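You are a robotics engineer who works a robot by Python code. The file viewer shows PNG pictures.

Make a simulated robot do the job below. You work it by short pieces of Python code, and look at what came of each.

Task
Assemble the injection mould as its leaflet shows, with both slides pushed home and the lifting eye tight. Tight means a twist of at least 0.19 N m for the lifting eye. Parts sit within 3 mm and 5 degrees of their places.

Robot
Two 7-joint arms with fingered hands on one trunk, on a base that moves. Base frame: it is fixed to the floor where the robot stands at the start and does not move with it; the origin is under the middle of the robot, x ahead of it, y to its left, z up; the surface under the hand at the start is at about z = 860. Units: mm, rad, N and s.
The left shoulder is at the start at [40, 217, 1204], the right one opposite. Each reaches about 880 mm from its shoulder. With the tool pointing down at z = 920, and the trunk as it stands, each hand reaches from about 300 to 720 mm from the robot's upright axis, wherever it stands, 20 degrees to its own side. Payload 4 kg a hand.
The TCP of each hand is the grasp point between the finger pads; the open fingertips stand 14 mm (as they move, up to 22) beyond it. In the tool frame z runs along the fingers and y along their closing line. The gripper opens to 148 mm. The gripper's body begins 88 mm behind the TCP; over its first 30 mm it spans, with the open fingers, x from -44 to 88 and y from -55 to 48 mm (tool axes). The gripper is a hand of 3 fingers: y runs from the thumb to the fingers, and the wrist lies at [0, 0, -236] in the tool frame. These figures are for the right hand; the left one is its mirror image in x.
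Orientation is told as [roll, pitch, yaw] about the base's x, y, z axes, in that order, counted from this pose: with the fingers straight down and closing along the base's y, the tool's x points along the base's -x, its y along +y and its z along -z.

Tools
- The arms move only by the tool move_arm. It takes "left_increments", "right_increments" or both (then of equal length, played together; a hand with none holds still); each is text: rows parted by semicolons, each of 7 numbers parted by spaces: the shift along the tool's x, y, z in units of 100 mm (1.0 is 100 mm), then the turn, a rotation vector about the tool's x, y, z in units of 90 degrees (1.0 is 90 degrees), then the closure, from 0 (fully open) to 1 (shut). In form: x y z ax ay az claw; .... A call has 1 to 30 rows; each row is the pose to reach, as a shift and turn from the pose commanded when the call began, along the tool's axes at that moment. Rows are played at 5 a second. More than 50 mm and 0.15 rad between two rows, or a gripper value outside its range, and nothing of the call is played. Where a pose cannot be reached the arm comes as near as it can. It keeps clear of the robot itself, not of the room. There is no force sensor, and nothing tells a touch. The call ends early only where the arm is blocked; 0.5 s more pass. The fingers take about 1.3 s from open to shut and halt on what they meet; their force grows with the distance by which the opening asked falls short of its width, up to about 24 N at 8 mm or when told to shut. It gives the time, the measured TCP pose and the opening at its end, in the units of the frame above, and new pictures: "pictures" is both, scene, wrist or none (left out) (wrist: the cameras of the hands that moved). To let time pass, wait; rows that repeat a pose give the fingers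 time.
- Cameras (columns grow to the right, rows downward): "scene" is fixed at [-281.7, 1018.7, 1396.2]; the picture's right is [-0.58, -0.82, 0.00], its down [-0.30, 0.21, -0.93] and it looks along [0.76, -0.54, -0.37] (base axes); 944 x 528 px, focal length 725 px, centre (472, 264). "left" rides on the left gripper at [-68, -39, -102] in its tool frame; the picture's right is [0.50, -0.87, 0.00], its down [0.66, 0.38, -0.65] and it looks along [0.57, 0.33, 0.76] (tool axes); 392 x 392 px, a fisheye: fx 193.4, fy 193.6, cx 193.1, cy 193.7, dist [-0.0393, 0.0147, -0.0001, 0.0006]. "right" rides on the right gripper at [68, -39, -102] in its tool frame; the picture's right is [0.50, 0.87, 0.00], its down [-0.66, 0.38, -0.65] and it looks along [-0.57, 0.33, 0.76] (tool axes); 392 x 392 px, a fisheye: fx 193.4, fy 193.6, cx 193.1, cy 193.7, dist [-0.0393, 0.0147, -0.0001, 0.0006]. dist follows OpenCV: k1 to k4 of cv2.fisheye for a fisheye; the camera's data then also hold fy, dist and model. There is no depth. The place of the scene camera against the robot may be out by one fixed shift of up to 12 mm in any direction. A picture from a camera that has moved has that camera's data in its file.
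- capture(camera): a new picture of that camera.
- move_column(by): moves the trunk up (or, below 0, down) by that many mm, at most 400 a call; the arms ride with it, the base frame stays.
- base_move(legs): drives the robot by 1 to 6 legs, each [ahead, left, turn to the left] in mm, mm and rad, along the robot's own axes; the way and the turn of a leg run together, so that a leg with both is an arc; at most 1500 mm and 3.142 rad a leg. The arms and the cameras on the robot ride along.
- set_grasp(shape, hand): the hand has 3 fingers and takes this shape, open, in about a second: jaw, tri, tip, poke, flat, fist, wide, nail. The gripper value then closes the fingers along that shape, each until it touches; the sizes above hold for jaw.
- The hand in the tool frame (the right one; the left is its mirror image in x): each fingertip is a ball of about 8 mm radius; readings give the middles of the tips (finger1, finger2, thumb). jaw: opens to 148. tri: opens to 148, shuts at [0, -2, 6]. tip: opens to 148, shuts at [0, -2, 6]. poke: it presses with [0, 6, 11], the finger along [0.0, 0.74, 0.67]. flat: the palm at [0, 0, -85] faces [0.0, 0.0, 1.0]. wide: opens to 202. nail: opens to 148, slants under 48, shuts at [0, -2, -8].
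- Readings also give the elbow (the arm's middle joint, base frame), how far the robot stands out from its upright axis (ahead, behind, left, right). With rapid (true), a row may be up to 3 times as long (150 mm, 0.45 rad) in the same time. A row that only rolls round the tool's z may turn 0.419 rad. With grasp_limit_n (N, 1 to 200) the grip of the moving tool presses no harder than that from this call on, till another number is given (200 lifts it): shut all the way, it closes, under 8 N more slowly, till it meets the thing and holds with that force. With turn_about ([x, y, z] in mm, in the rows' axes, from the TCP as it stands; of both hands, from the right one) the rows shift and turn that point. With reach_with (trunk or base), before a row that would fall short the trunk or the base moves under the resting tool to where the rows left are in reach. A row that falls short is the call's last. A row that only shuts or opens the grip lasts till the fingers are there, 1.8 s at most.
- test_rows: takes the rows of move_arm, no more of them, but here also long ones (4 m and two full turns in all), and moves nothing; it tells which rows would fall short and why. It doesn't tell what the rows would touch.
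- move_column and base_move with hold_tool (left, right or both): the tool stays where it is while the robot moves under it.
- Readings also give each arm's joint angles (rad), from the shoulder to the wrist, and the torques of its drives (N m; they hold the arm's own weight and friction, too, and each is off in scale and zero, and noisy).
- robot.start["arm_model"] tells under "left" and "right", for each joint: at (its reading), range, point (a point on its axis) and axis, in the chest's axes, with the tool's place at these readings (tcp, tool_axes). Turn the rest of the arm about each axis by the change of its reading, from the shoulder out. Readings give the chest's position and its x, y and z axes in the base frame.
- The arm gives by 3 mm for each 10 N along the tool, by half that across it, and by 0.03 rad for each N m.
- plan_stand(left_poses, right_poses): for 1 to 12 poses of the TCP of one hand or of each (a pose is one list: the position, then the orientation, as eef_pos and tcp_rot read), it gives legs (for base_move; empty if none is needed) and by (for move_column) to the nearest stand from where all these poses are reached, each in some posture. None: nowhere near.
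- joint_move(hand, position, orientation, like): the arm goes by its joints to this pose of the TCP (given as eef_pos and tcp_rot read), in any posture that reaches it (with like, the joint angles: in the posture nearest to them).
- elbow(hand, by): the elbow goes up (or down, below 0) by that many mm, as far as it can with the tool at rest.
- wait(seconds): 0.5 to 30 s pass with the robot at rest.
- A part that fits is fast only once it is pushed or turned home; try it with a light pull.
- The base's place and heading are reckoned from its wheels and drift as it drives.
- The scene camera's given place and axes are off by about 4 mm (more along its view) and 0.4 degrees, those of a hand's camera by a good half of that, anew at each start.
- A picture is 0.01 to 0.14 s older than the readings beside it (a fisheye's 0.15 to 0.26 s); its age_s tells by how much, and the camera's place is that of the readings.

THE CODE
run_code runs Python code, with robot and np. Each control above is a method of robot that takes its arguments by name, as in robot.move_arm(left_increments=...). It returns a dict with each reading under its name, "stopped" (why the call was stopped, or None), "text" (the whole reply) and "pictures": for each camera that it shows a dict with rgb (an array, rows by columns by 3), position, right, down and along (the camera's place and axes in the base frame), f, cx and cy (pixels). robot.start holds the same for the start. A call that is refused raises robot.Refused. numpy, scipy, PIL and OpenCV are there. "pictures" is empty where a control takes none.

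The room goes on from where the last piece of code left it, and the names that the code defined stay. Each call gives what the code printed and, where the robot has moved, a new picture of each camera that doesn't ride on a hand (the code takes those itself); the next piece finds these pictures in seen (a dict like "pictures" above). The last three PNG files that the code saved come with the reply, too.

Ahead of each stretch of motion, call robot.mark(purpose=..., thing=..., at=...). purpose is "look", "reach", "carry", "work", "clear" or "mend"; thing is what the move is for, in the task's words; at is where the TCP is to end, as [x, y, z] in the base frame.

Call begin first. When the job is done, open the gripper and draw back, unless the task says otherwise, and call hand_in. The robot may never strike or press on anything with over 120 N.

Request:
begin()

```text
The code runs in /workdir/runs/start0.
time_s: 0.0
left_eef_pos: [353.9, 371.2, 1145.3]
left_tcp_rot: [-0.003, 0.0, 0.0]
left_grip_width: 147.9
left_shape: jaw
left_fingertips: [[-71.4, 40.9, 6.2], [71.2, 41.2, 6.2], [0.1, -81.9, 5.3]]
left_joint angles: [-0.166, 2.22, 0.316, 2.068, -1.442, 1.625, -1.464]
left_joint torques: [7.06, 10.82, 4.88, -2.84, -0.06, 0.0, -0.02]
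left_elbow: [106.6, 503.6, 1421.5]
right_eef_pos: [447.4, 61.2, 1190.9]
right_tcp_rot: [0.001, 0.001, -0.002]
right_grip_width: 148.0
right_shape: jaw
right_fingertips: [[71.3, 41.1, 6.0], [-70.9, 41.2, 5.4], [-0.2, -81.8, 5.7]]
right_joint angles: [2.068, 0.045, -1.555, 1.375, -1.803, 2.094, 2.224]
right_joint torques: [16.25, 3.06, 5.96, -3.38, -0.05, 0.1, 0.0]
right_elbow: [363.6, -205.9, 1379.1]
trunk travel left (down, up): [-375.0, 131.0]
robot x, y, heading: [-2.5, -1.7, 0.003]
stands out: [531.0, 276.0, 586.0, 276.0]
chest position: [5.1, 2.1, 1203.4]
chest axes: [[1.0, 0.0, -0.0038], [0.0, 1.0, -0.0019], [0.0038, 0.0019, 1.0]]
at 0 s; pictures: scene
```

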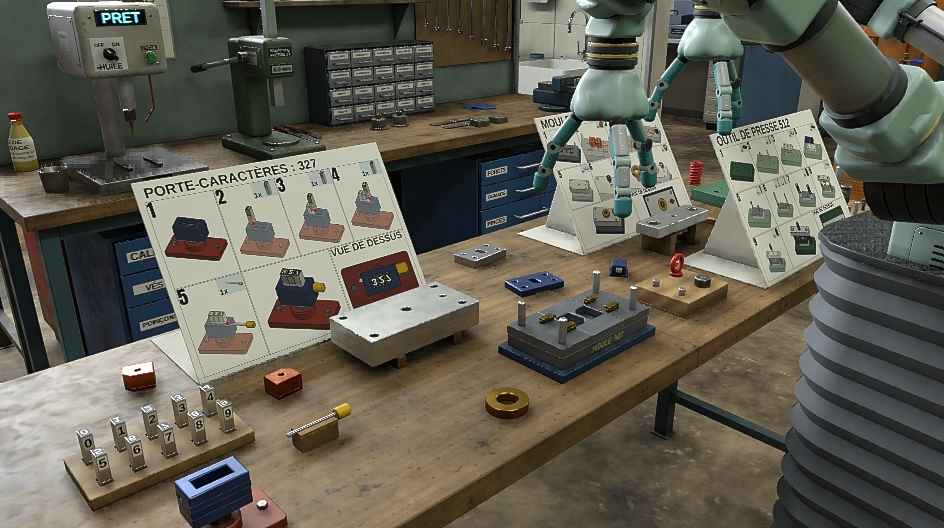

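```python
import numpy as np, cv2
from PIL import Image
print(robot.start.keys())
for k,v in robot.start.items():
    if k not in ('pictures','text'): print(k,v)
P={}
for c in ['scene','left','right']:
    r=robot.capture(camera=c)
    p=r['pictures'][c]; P[c]=p
    print(c,{k:v for k,v in p.items() if k!='rgb'})
def up(a,s,name):
    Image.fromarray(a).resize((int(a.shape[1]*s),int(a.shape[0]*s)),Image.LANCZOS).save(name)
up(P['scene']['rgb'][90:430,420:880],3,'s.png')
up(P['left']['rgb'],2.5,'l.png');up(P['right']['rgb'],2.5,'r.png')
```

```text
dict_keys(['stopped', 'text', 'time_s', 'left_eef_pos', 'left_tcp_rot', 'left_grip_width', 'left_shape', 'left_fingertips', 'left_joint angles', 'left_joint torques', 'left_elbow', 'right_eef_pos', 'right_tcp_rot', 'right_grip_width', 'right_shape', 'right_fingertips', 'right_joint angles', 'right_joint torques', 'right_elbow', 'trunk travel left (down, up)', 'robot x, y, heading', 'stands out', 'chest position', 'chest axes', 'pictures', 'arm_model'])
stopped None
time_s 0.0
left_eef_pos [353.9, 371.2, 1145.3]
left_tcp_rot [-0.003, 0.0, 0.0]
left_grip_width 147.9
left_shape jaw
left_fingertips [[-71.4, 40.9, 6.2], [71.2, 41.2, 6.2], [0.1, -81.9, 5.3]]
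left_joint angles [-0.166, 2.22, 0.316, 2.068, -1.442, 1.625, -1.464]
left_joint torques [7.06, 10.82, 4.88, -2.84, -0.06, 0.0, -0.02]
left_elbow [106.6, 503.6, 1421.5]
right_eef_pos [447.4, 61.2, 1190.9]
right_tcp_rot [0.001, 0.001, -0.002]
right_grip_width 148.0
right_shape jaw
right_fingertips [[71.3, 41.1, 6.0], [-70.9, 41.2, 5.4], [-0.2, -81.8, 5.7]]
right_joint angles [2.068, 0.045, -1.555, 1.375, -1.803, 2.094, 2.224]
right_joint torques [16.25, 3.06, 5.96, -3.38, -0.05, 0.1, 0.0]
right_elbow [363.6, -205.9, 1379.1]
trunk travel left (down, up) [-375.0, 131.0]
robot x, y, heading [-2.5, -1.7, 0.003]
stands out [531.0, 276.0, 586.0, 276.0]
chest position [5.1, 2.1, 1203.4]
chest axes [[1.0, 0.0, -0.0038], [0.0, 1.0, -0.0019], [0.0038, 0.0019, 1.0]]
arm_model {'left': {'at': [-0.16511, 2.21971, 0.3166, 2.06804, -1.44182, 1.62403, -1.46398], 'range': [[-1.15192, 2.96706], [-0.40143, 2.56563], [-2.56563, 2.56563], [0.03491, 2.51327], [-2.86234, 2.86234], [-2.86234, 2.86234], [-3.00197, 3.00197]], 'point': [[35.5, 144.1, 1.2], [35.5, 214.3, 1.4], [46.1, 301.4, 66.9], [100.3, 499.2, 222.5], [189.2, 469.1, 221.4], [342.8, 366.1, 182.8], [343.3, 366.2, 127.8]], 'axis': [[0.0, -1.0, -0.0019], [0.987, 0.0003, -0.1607], [-0.0971, -0.7956, -0.5979], [0.1856, 0.5758, -0.7963], [-0.8131, 0.545, 0.2046], [0.0878, 0.8601, 0.5026], [-0.0083, -0.0019, 1.0]], 'slides': [False, False, False, False, False, False, False], 'tcp': [344.8, 366.6, -52.9], 'tool_axes': [[-1.0, -0.0004, -0.0083], [-0.0004, 1.0, 0.0019], [0.0083, 0.0019, -1.0]]}, 'right': {'at': [2.06787, 0.04573, -1.55491, 1.37514, -1.80362, 2.09527, 2.2232], 'range': [[-1.15192, 2.96706], [-0.40143, 2.56563], [-2.56563, 2.56563], [0.03491, 2.51327], [-2.86234, 2.86234], [-2.86234, 2.86234], [-3.00197, 3.00197]], 'point': [[35.5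, -148.7, 0.7], [35.5, -218.8, 0.5], [131.5, -224.0, 53.1], [356.5, -205.9, 176.8], [400.1, -126.8, 202.3], [438.3, 56.6, 226.9], [438.6, 56.8, 171.9]], 'axis': [[0.0, -1.0, -0.0019], [0.4801, 0.0017, -0.8772], [0.8763, -0.0467, 0.4795], [-0.4807, -0.0176, 0.8767], [0.2021, 0.9707, 0.1303], [-0.5218, 0.6911, -0.5002], [0.0054, 0.0041, -1.0]], 'slides': [False, False, False, False, False, False, False], 'tcp': [439.6, 57.5, -8.7], 'tool_axes': [[-1.0, 0.0018, -0.0054], [0.0018, 1.0, 0.0041], [0.0054, 0.0041, -1.0]]}}
scene {'position': array([-281.7, 1018.7, 1396.2]), 'right': array([-0.5755, -0.8178,  0.    ]), 'down': array([-0.3016,  0.2123, -0.9295]), 'along': array([ 0.7601, -0.535 , -0.3688]), 'f': 725.3, 'cx': 472.0, 'cy': 264.0, 'age_s': 0.087}
left {'position': array([ 421.4,  331.5, 1248.2]), 'right': array([-0.4991, -0.8666,  0.003 ]), 'down': array([-0.6555,  0.3798,  0.6527]), 'along': array([-0.5668,  0.3238, -0.7576]), 'f': 193.4, 'cx': 193.1, 'cy': 193.7, 'fy': 193.6, 'dist': array([-0.0393,  0.0147, -0.0001,  0.0006]), 'model': 'fisheye', 'age_s': 0.243}
right {'position': array([ 380.9,   24.3, 1291.8]), 'right': array([-4.984e-01,  8.669e-01, -4.000e-04]), 'down': array([0.6568, 0.3778, 0.6525]), 'along': array([ 0.5659,  0.325 , -0.7578]), 'f': 193.4, 'cx': 193.1, 'cy': 193.7, 'fy': 193.6, 'dist': array([-0.0393,  0.0147, -0.0001,  0.0006]), 'model': 'fisheye', 'age_s': 0.199}
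at 0 s; pictures: s.png, l.png, r.png
```

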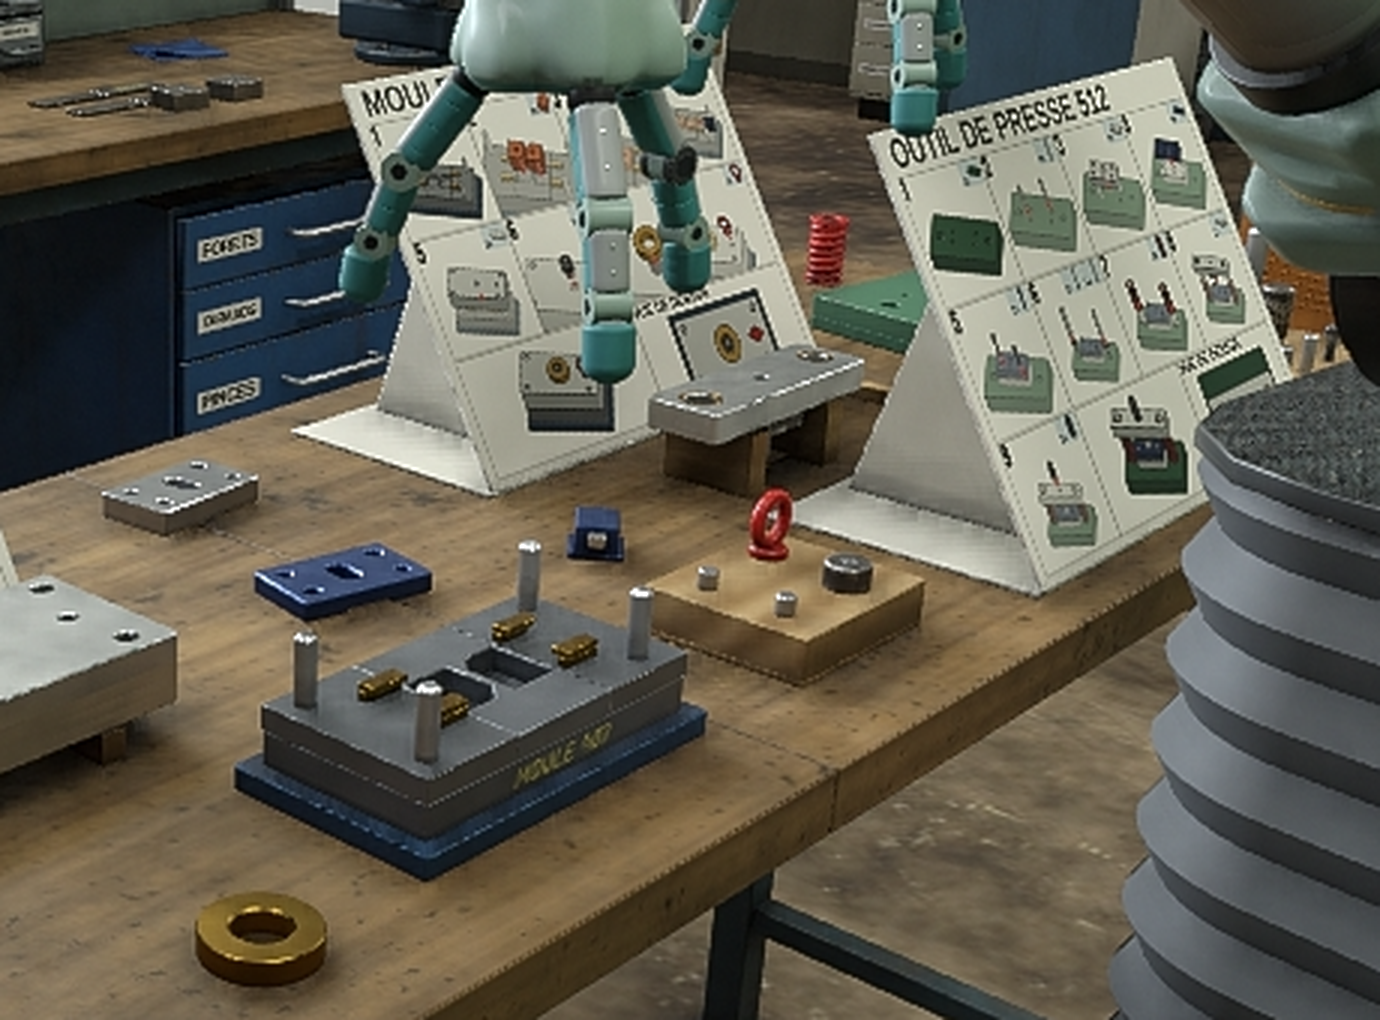

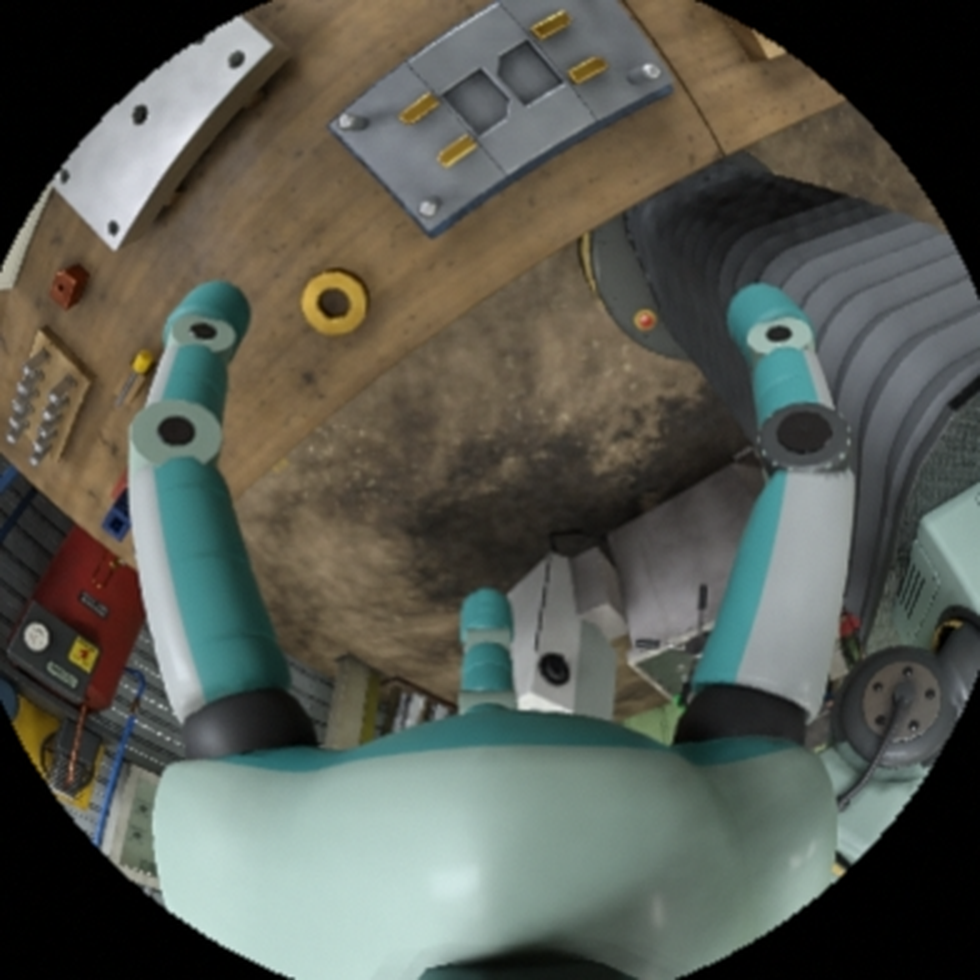

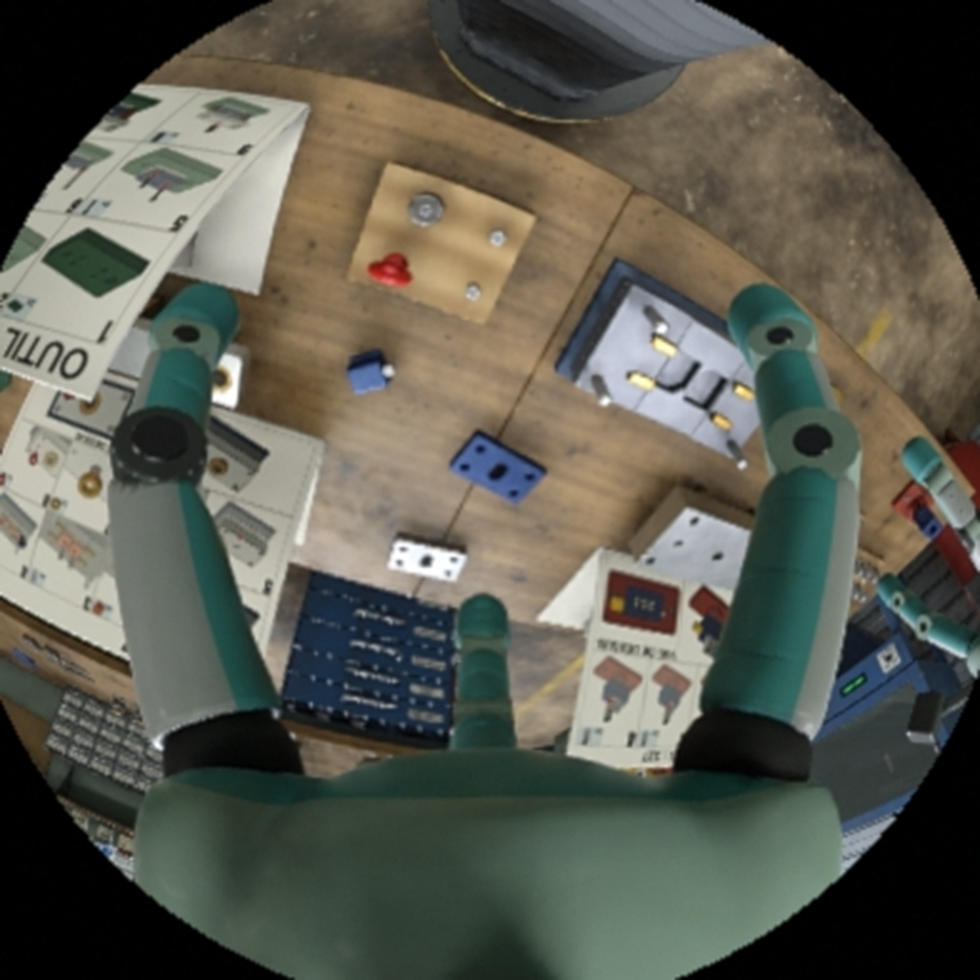

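```python
from scipy.spatial.transform import Rotation as Rot
def proj(p,X):
    X=np.asarray(X,float); d=X-p['position']
    R=np.array([p['right'],p['down'],p['along']])
    c=d@R.T
    if p.get('model')=='fisheye':
        r=np.hypot(c[...,0],c[...,1]); th=np.arctan2(r,c[...,2]); k=p['dist']
        td=th*(1+k[0]*th**2+k[1]*th**4+k[2]*th**6+k[3]*th**8)
        s=td/np.maximum(r,1e-9)
        return np.stack([p['cx']+p['f']*c[...,0]*s,p['cy']+p['fy']*c[...,1]*s],-1)
    return np.stack([p['cx']+p['f']*c[...,0]/c[...,2],p['cy']+p['f']*c[...,1]/c[...,2]],-1)
def ray(p,u,v):
    R=np.array([p['right'],p['down'],p['along']])
    if p.get('model')=='fisheye':
        x=(u-p['cx'])/p['f']; y=(v-p['cy'])/p['fy']; td=np.hypot(x,y); th=td; k=p['dist']
        for _ in range(20):
            th=th-(th*(1+k[0]*th**2+k[1]*th**4+k[2]*th**6+k[3]*th**8)-td)/(1+3*k[0]*th**2+5*k[1]*th**4+7*k[2]*th**6+9*k[3]*th**8)
        c=np.array([x/max(td,1e-9)*np.sin(th),y/max(td,1e-9)*np.sin(th),np.cos(th)])
    else:
        c=np.array([(u-p['cx'])/p['f'],(v-p['cy'])/p['f'],1.0])
    d=c@R; return d/np.linalg.norm(d)
def onz(p,u,v,z):
    d=ray(p,u,v); return p['position']+d*(z-p['position'][2])/d[2]
def tri(obs):
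    A=np.zeros((3,3));b=np.zeros(3)
    for p,u,v in obs:
        d=ray(p,u,v); M=np.eye(3)-np.outer(d,d); A+=M; b+=M@p['position']
    X=np.linalg.solve(A,b)
    return X,[np.round(proj(p,X)-[u,v],1) for p,u,v in obs]
def plane_view(p,O,ex,ey,w,h,s):
    # O: world point of pixel(0,0); ex,ey unit directions; s px/mm
    uu,vv=np.meshgrid(np.arange(int(w*s)),np.arange(int(h*s)))
    X=np.asarray(O,float)+uu[...,None]/s*np.asarray(ex,float)+vv[...,None]/s*np.asarray(ey,float)
    m=proj(p,X).astype(np.float32)
    return cv2.remap(p['rgb'],m[...,0],m[...,1],cv2.INTER_CUBIC)
def top(p,x0,x1,y0,y1,z,s,grid=50):
    # picture: up=+x, left=+y
    im=plane_view(p,[x1,y1,z],[0,-1,0],[-1,0,0],y1-y0,x1-x0,s).copy()
    if grid:
        for x in np.arange(np.ceil(x0/grid)*grid,x1+1e-6,grid):
            v=int(round((x1-x)*s)); cv2.line(im,(0,v),(12,v),(0,255,0),1); cv2.putText(im,str(int(x)),(14,v+4),0,0.4,(0,255,0),1)
            for y in np.arange(np.ceil(y0/grid)*grid,y1+1e-6,grid):
                u=int(round((y1-y)*s)); cv2.drawMarker(im,(u,v),(0,255,0),cv2.MARKER_CROSS,5,1)
        for y in np.arange(np.ceil(y0/grid)*grid,y1+1e-6,grid):
            u=int(round((y1-y)*s)); cv2.line(im,(u,0),(u,12),(0,255,0),1); cv2.putText(im,str(int(y)),(u-12,24),0,0.4,(0,255,0),1)
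    return im
def sv(a,n): Image.fromarray(a).save(n)
sv(top(P['scene'],200,900,-450,800,860,1.1),'a.png')
sv(top(P['left'],200,900,-450,800,860,1.1),'b.png')
sv(top(P['right'],200,900,-450,800,860,1.1),'c.png')
```

```text
at 0 s; pictures: a.png, b.png, c.png
```

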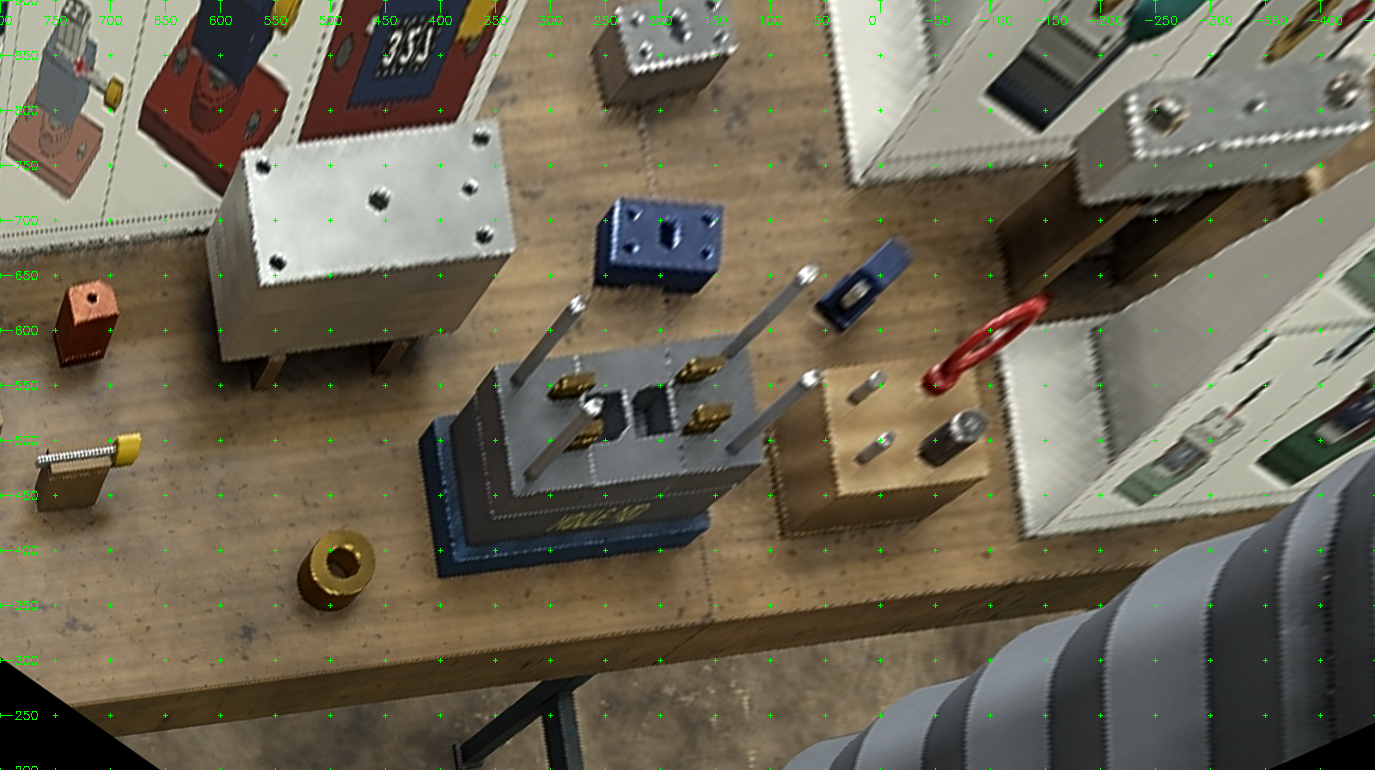

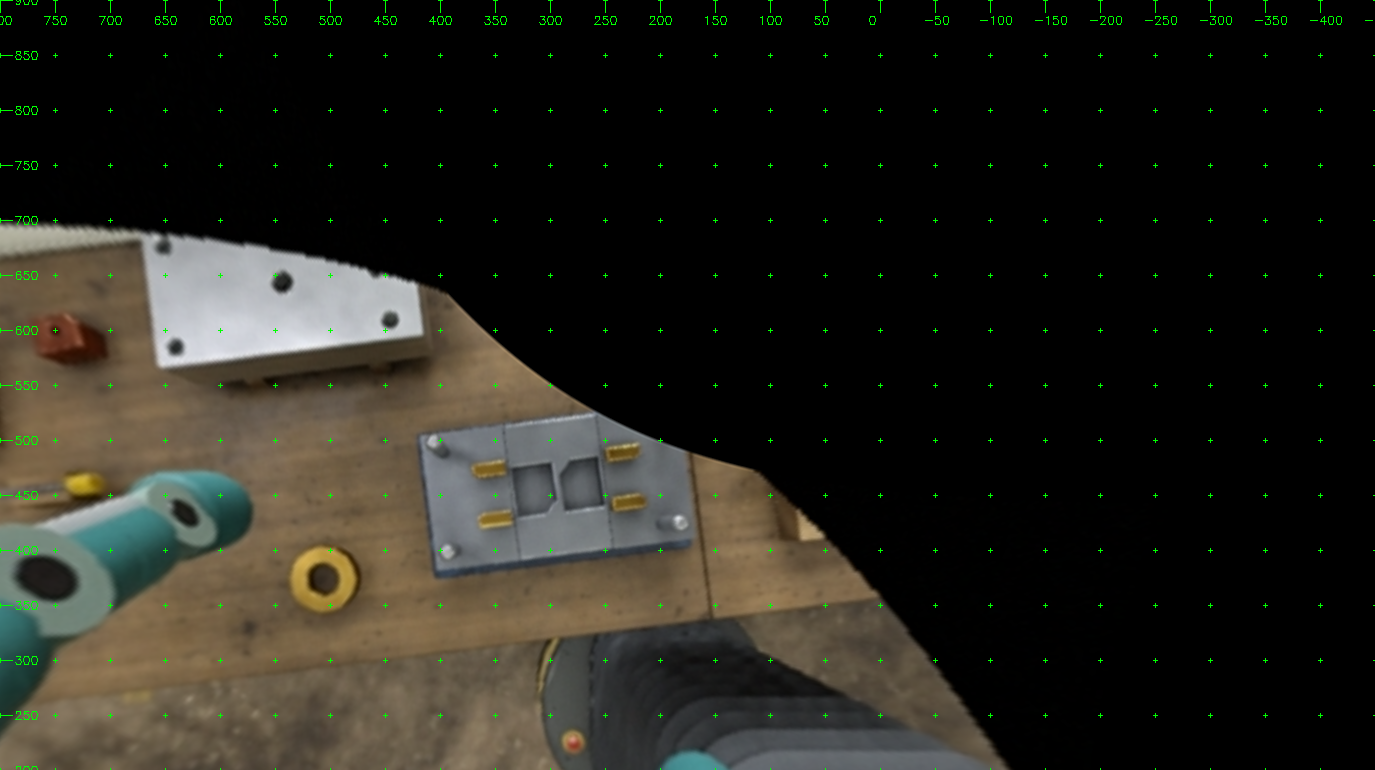

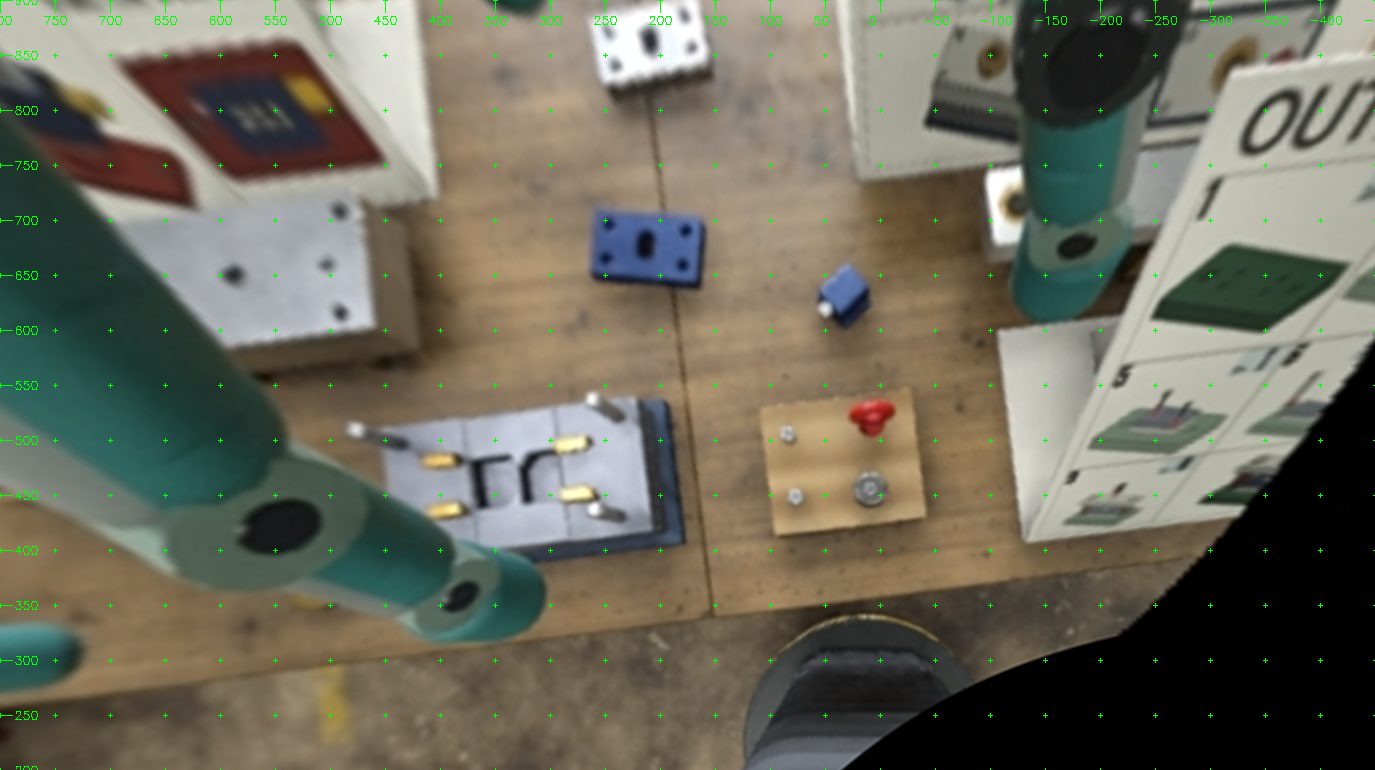

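```python
S=P['scene']
BL=onz(S,585,254.3,860); print(BL)
BR=onz(S,420+880/3,90+385/3,860);print(BR)
# direction along bench
a=np.radians(5.6); e=np.array([np.sin(a),-np.cos(a),0]); n=np.array([np.cos(a),np.sin(a),0])
d=ray(S,534.3,118.3); t=((BL-S['position'])@e)/(d@e); TL=S['position']+t*d; print(TL,np.linalg.norm(TL-BL))
dn=(BL-TL)/np.linalg.norm(BL-TL)
sv(plane_view(S,TL-10*e-10*dn,e,dn,420,330,3),'a.png')
sv(plane_view(P['right'],TL-10*e-10*dn,e,dn,420,330,3),'b.png')
up(S['rgb'][330:528,40:380],4,'c.png')
```

```text
[733.12400724  17.75081619 860.        ]
[ 733.75301899 -399.19862255  860.        ]
[ 891.36309127   33.26629403 1119.25970296] 304.1314376193428
at 0 s; pictures: a.png, b.png, c.png
```

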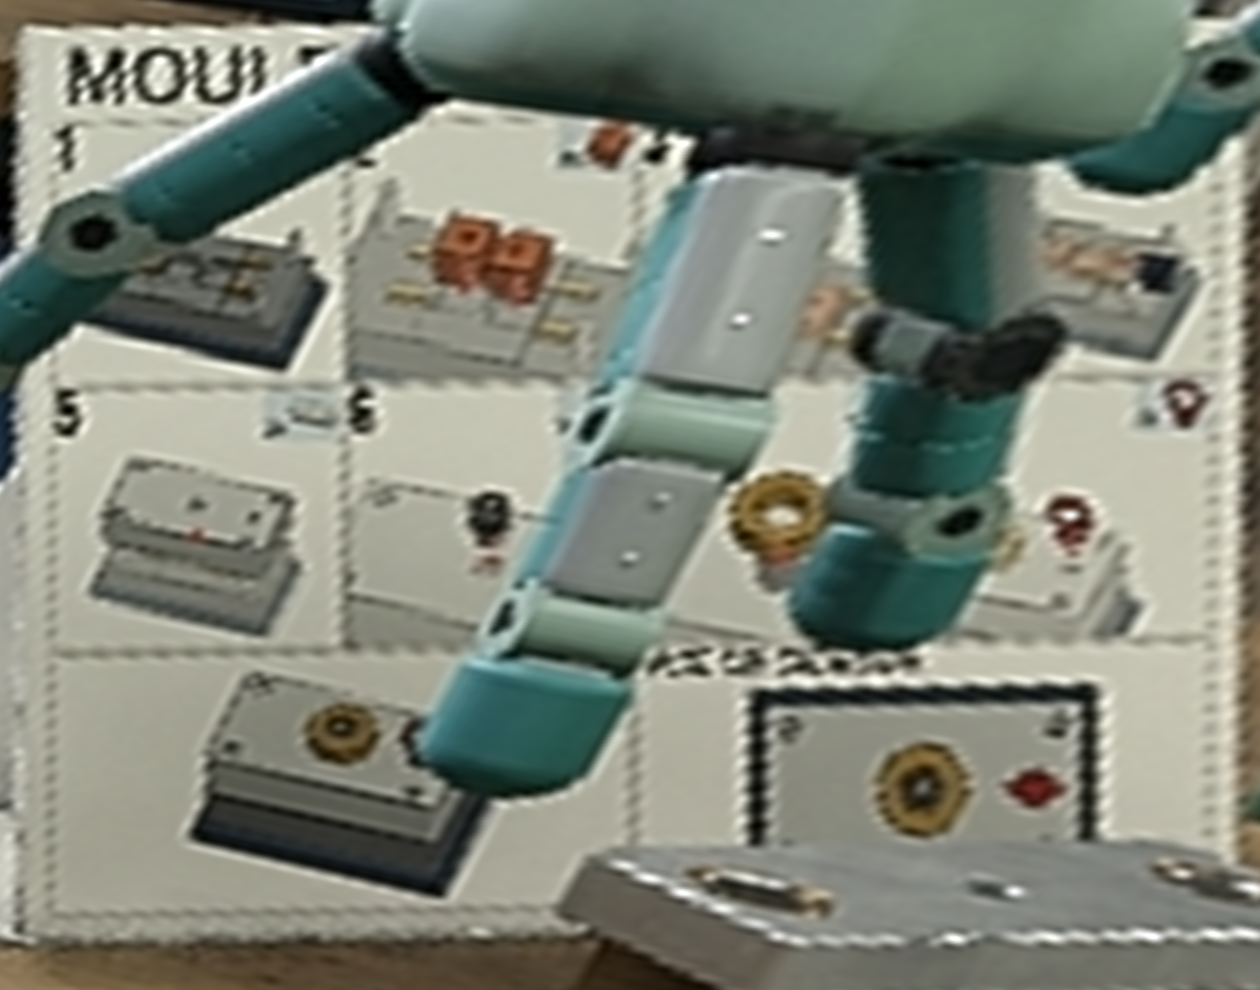

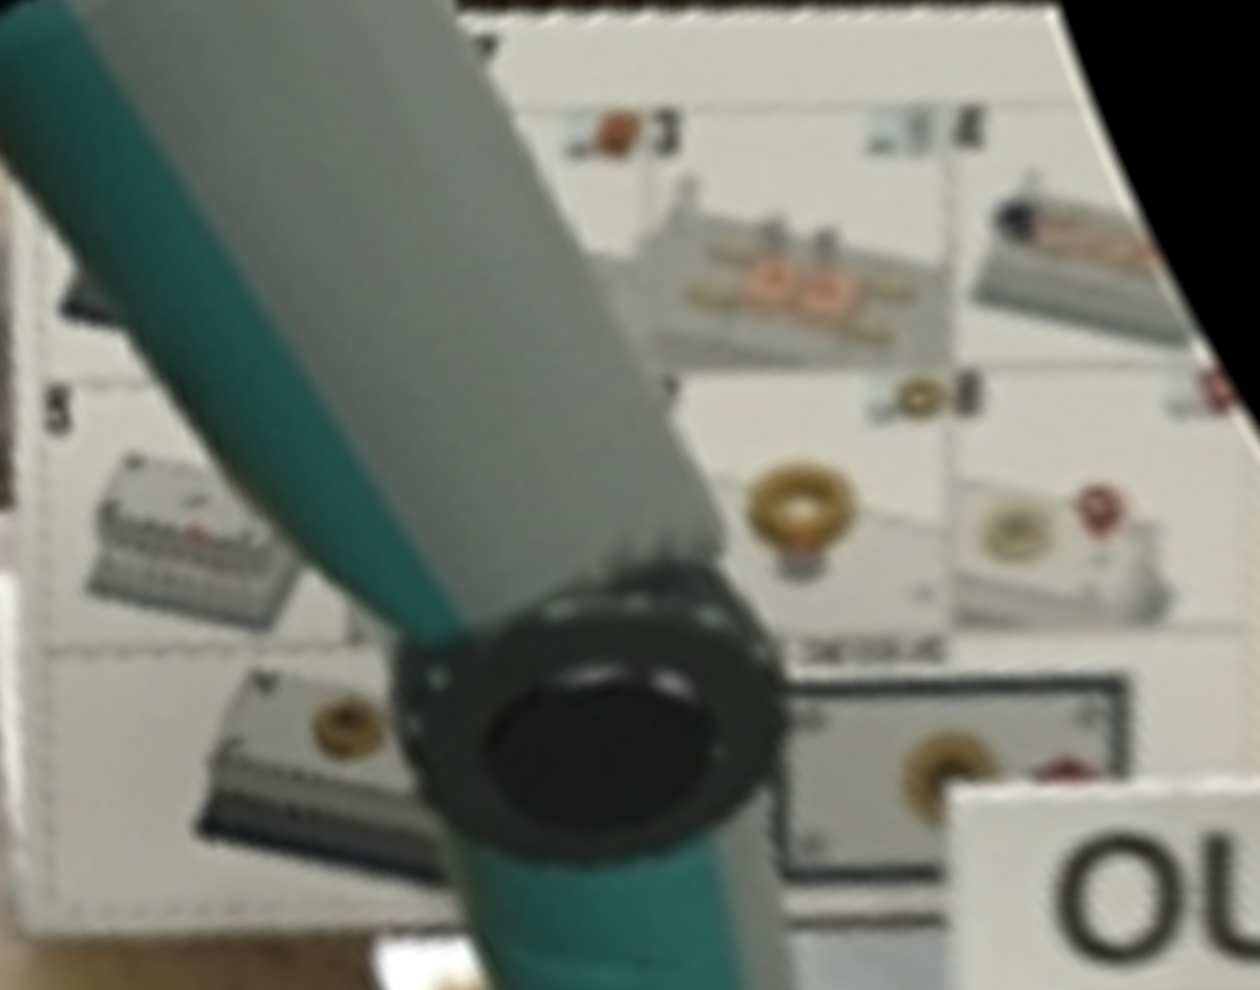

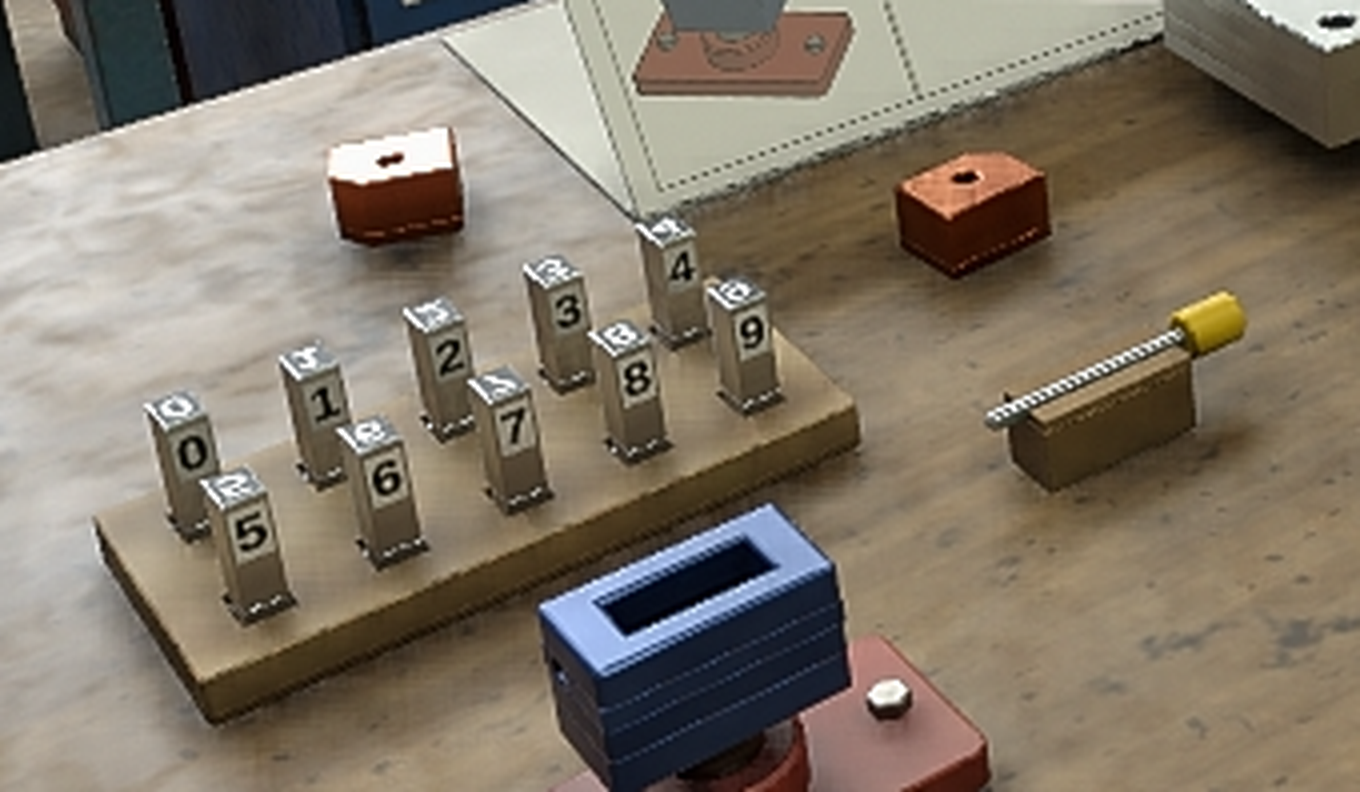

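```python
def avg(c,n=8):
    ps=[robot.capture(camera=c)['pictures'][c] for _ in range(n)]
    p=dict(ps[-1]); p['rgb']=np.clip(np.mean([q['rgb'].astype(float) for q in ps],0),0,255).astype(np.uint8); return p
P={c:avg(c) for c in ['scene','left','right']}
S=P['scene']
up(S['rgb'][130:330,620:900],5,'a.png')
up(S['rgb'][220:430,300:580],5,'b.png')
def persp(p,target,fov=60,size=900,upv=(0,0,1)):
    z=np.asarray(target,float)-p['position']; z/=np.linalg.norm(z)
    x=np.cross(z,upv); x/=np.linalg.norm(x); y=np.cross(z,x)
    f=size/2/np.tan(np.radians(fov/2))
    uu,vv=np.meshgrid(np.arange(size)-size/2,np.arange(size)-size/2)
    X=p['position']+z*f+uu[...,None]*x+vv[...,None]*y
    m=proj(p,X).astype(np.float32)
    im=cv2.remap(p['rgb'],m[...,0],m[...,1],cv2.INTER_CUBIC)
    return dict(position=p['position'],right=x,down=y,along=z,f=f,cx=size/2,cy=size/2,rgb=im)
sv(persp(P['left'],[550,900,860],60)['rgb'],'c.png')
```

```text
at 0 s; pictures: a.png, b.png, c.png
```

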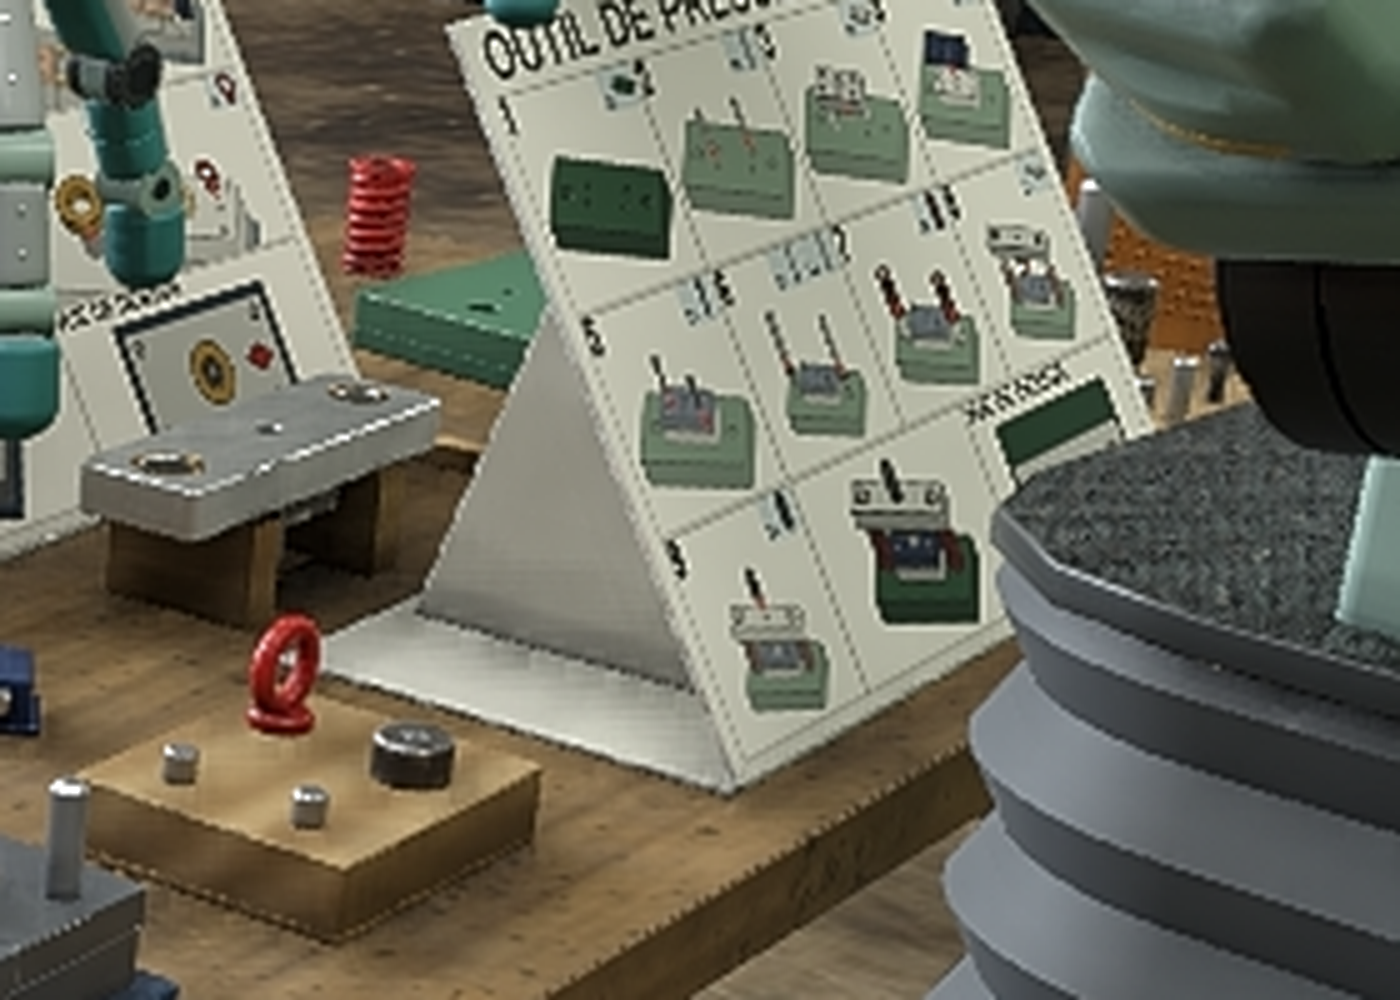

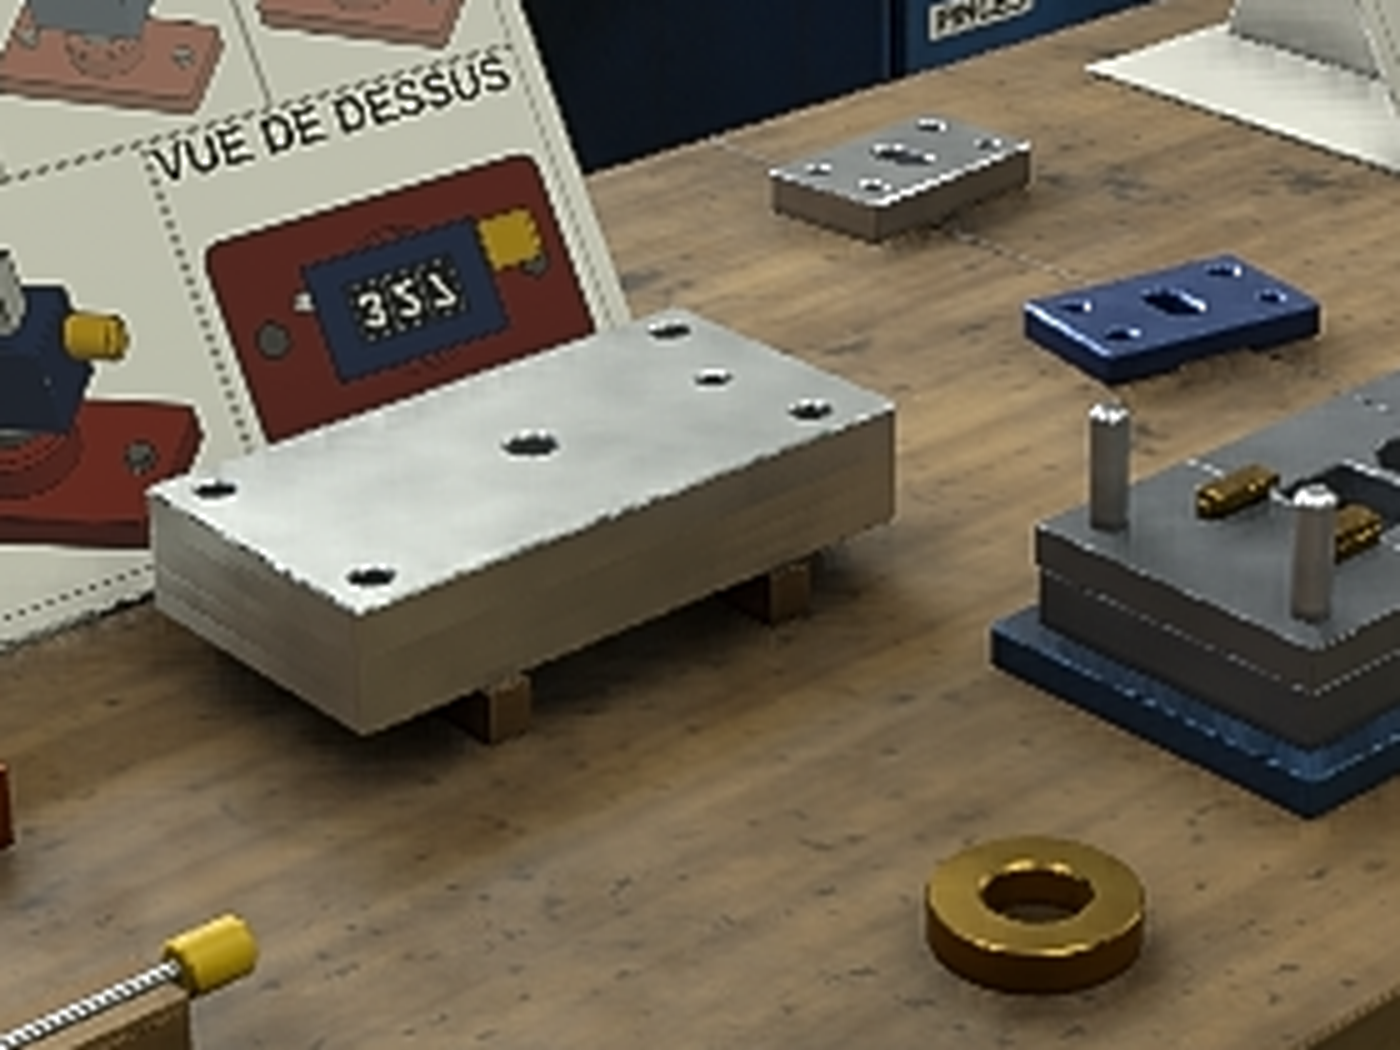

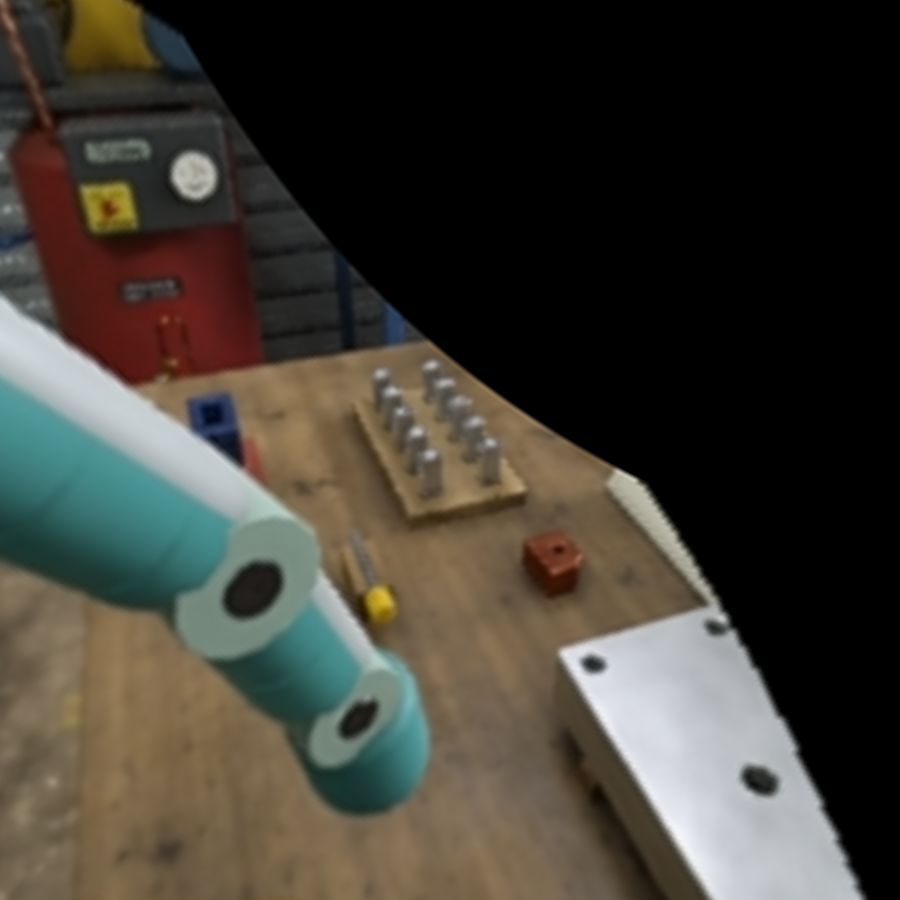

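```python
sv(top(P['scene'],200,1050,400,1400,860,1.2),'a.png')
sv(np.hstack([persp(P['right'],[500,-500,860],80,700)['rgb'],persp(P['right'],[600,900,860],70,700)['rgb']]),'b.png')
sv(top(P['left'],150,1050,400,1500,860,1.0),'c.png')
```

```text
at 0 s; pictures: a.png, b.png, c.png
```

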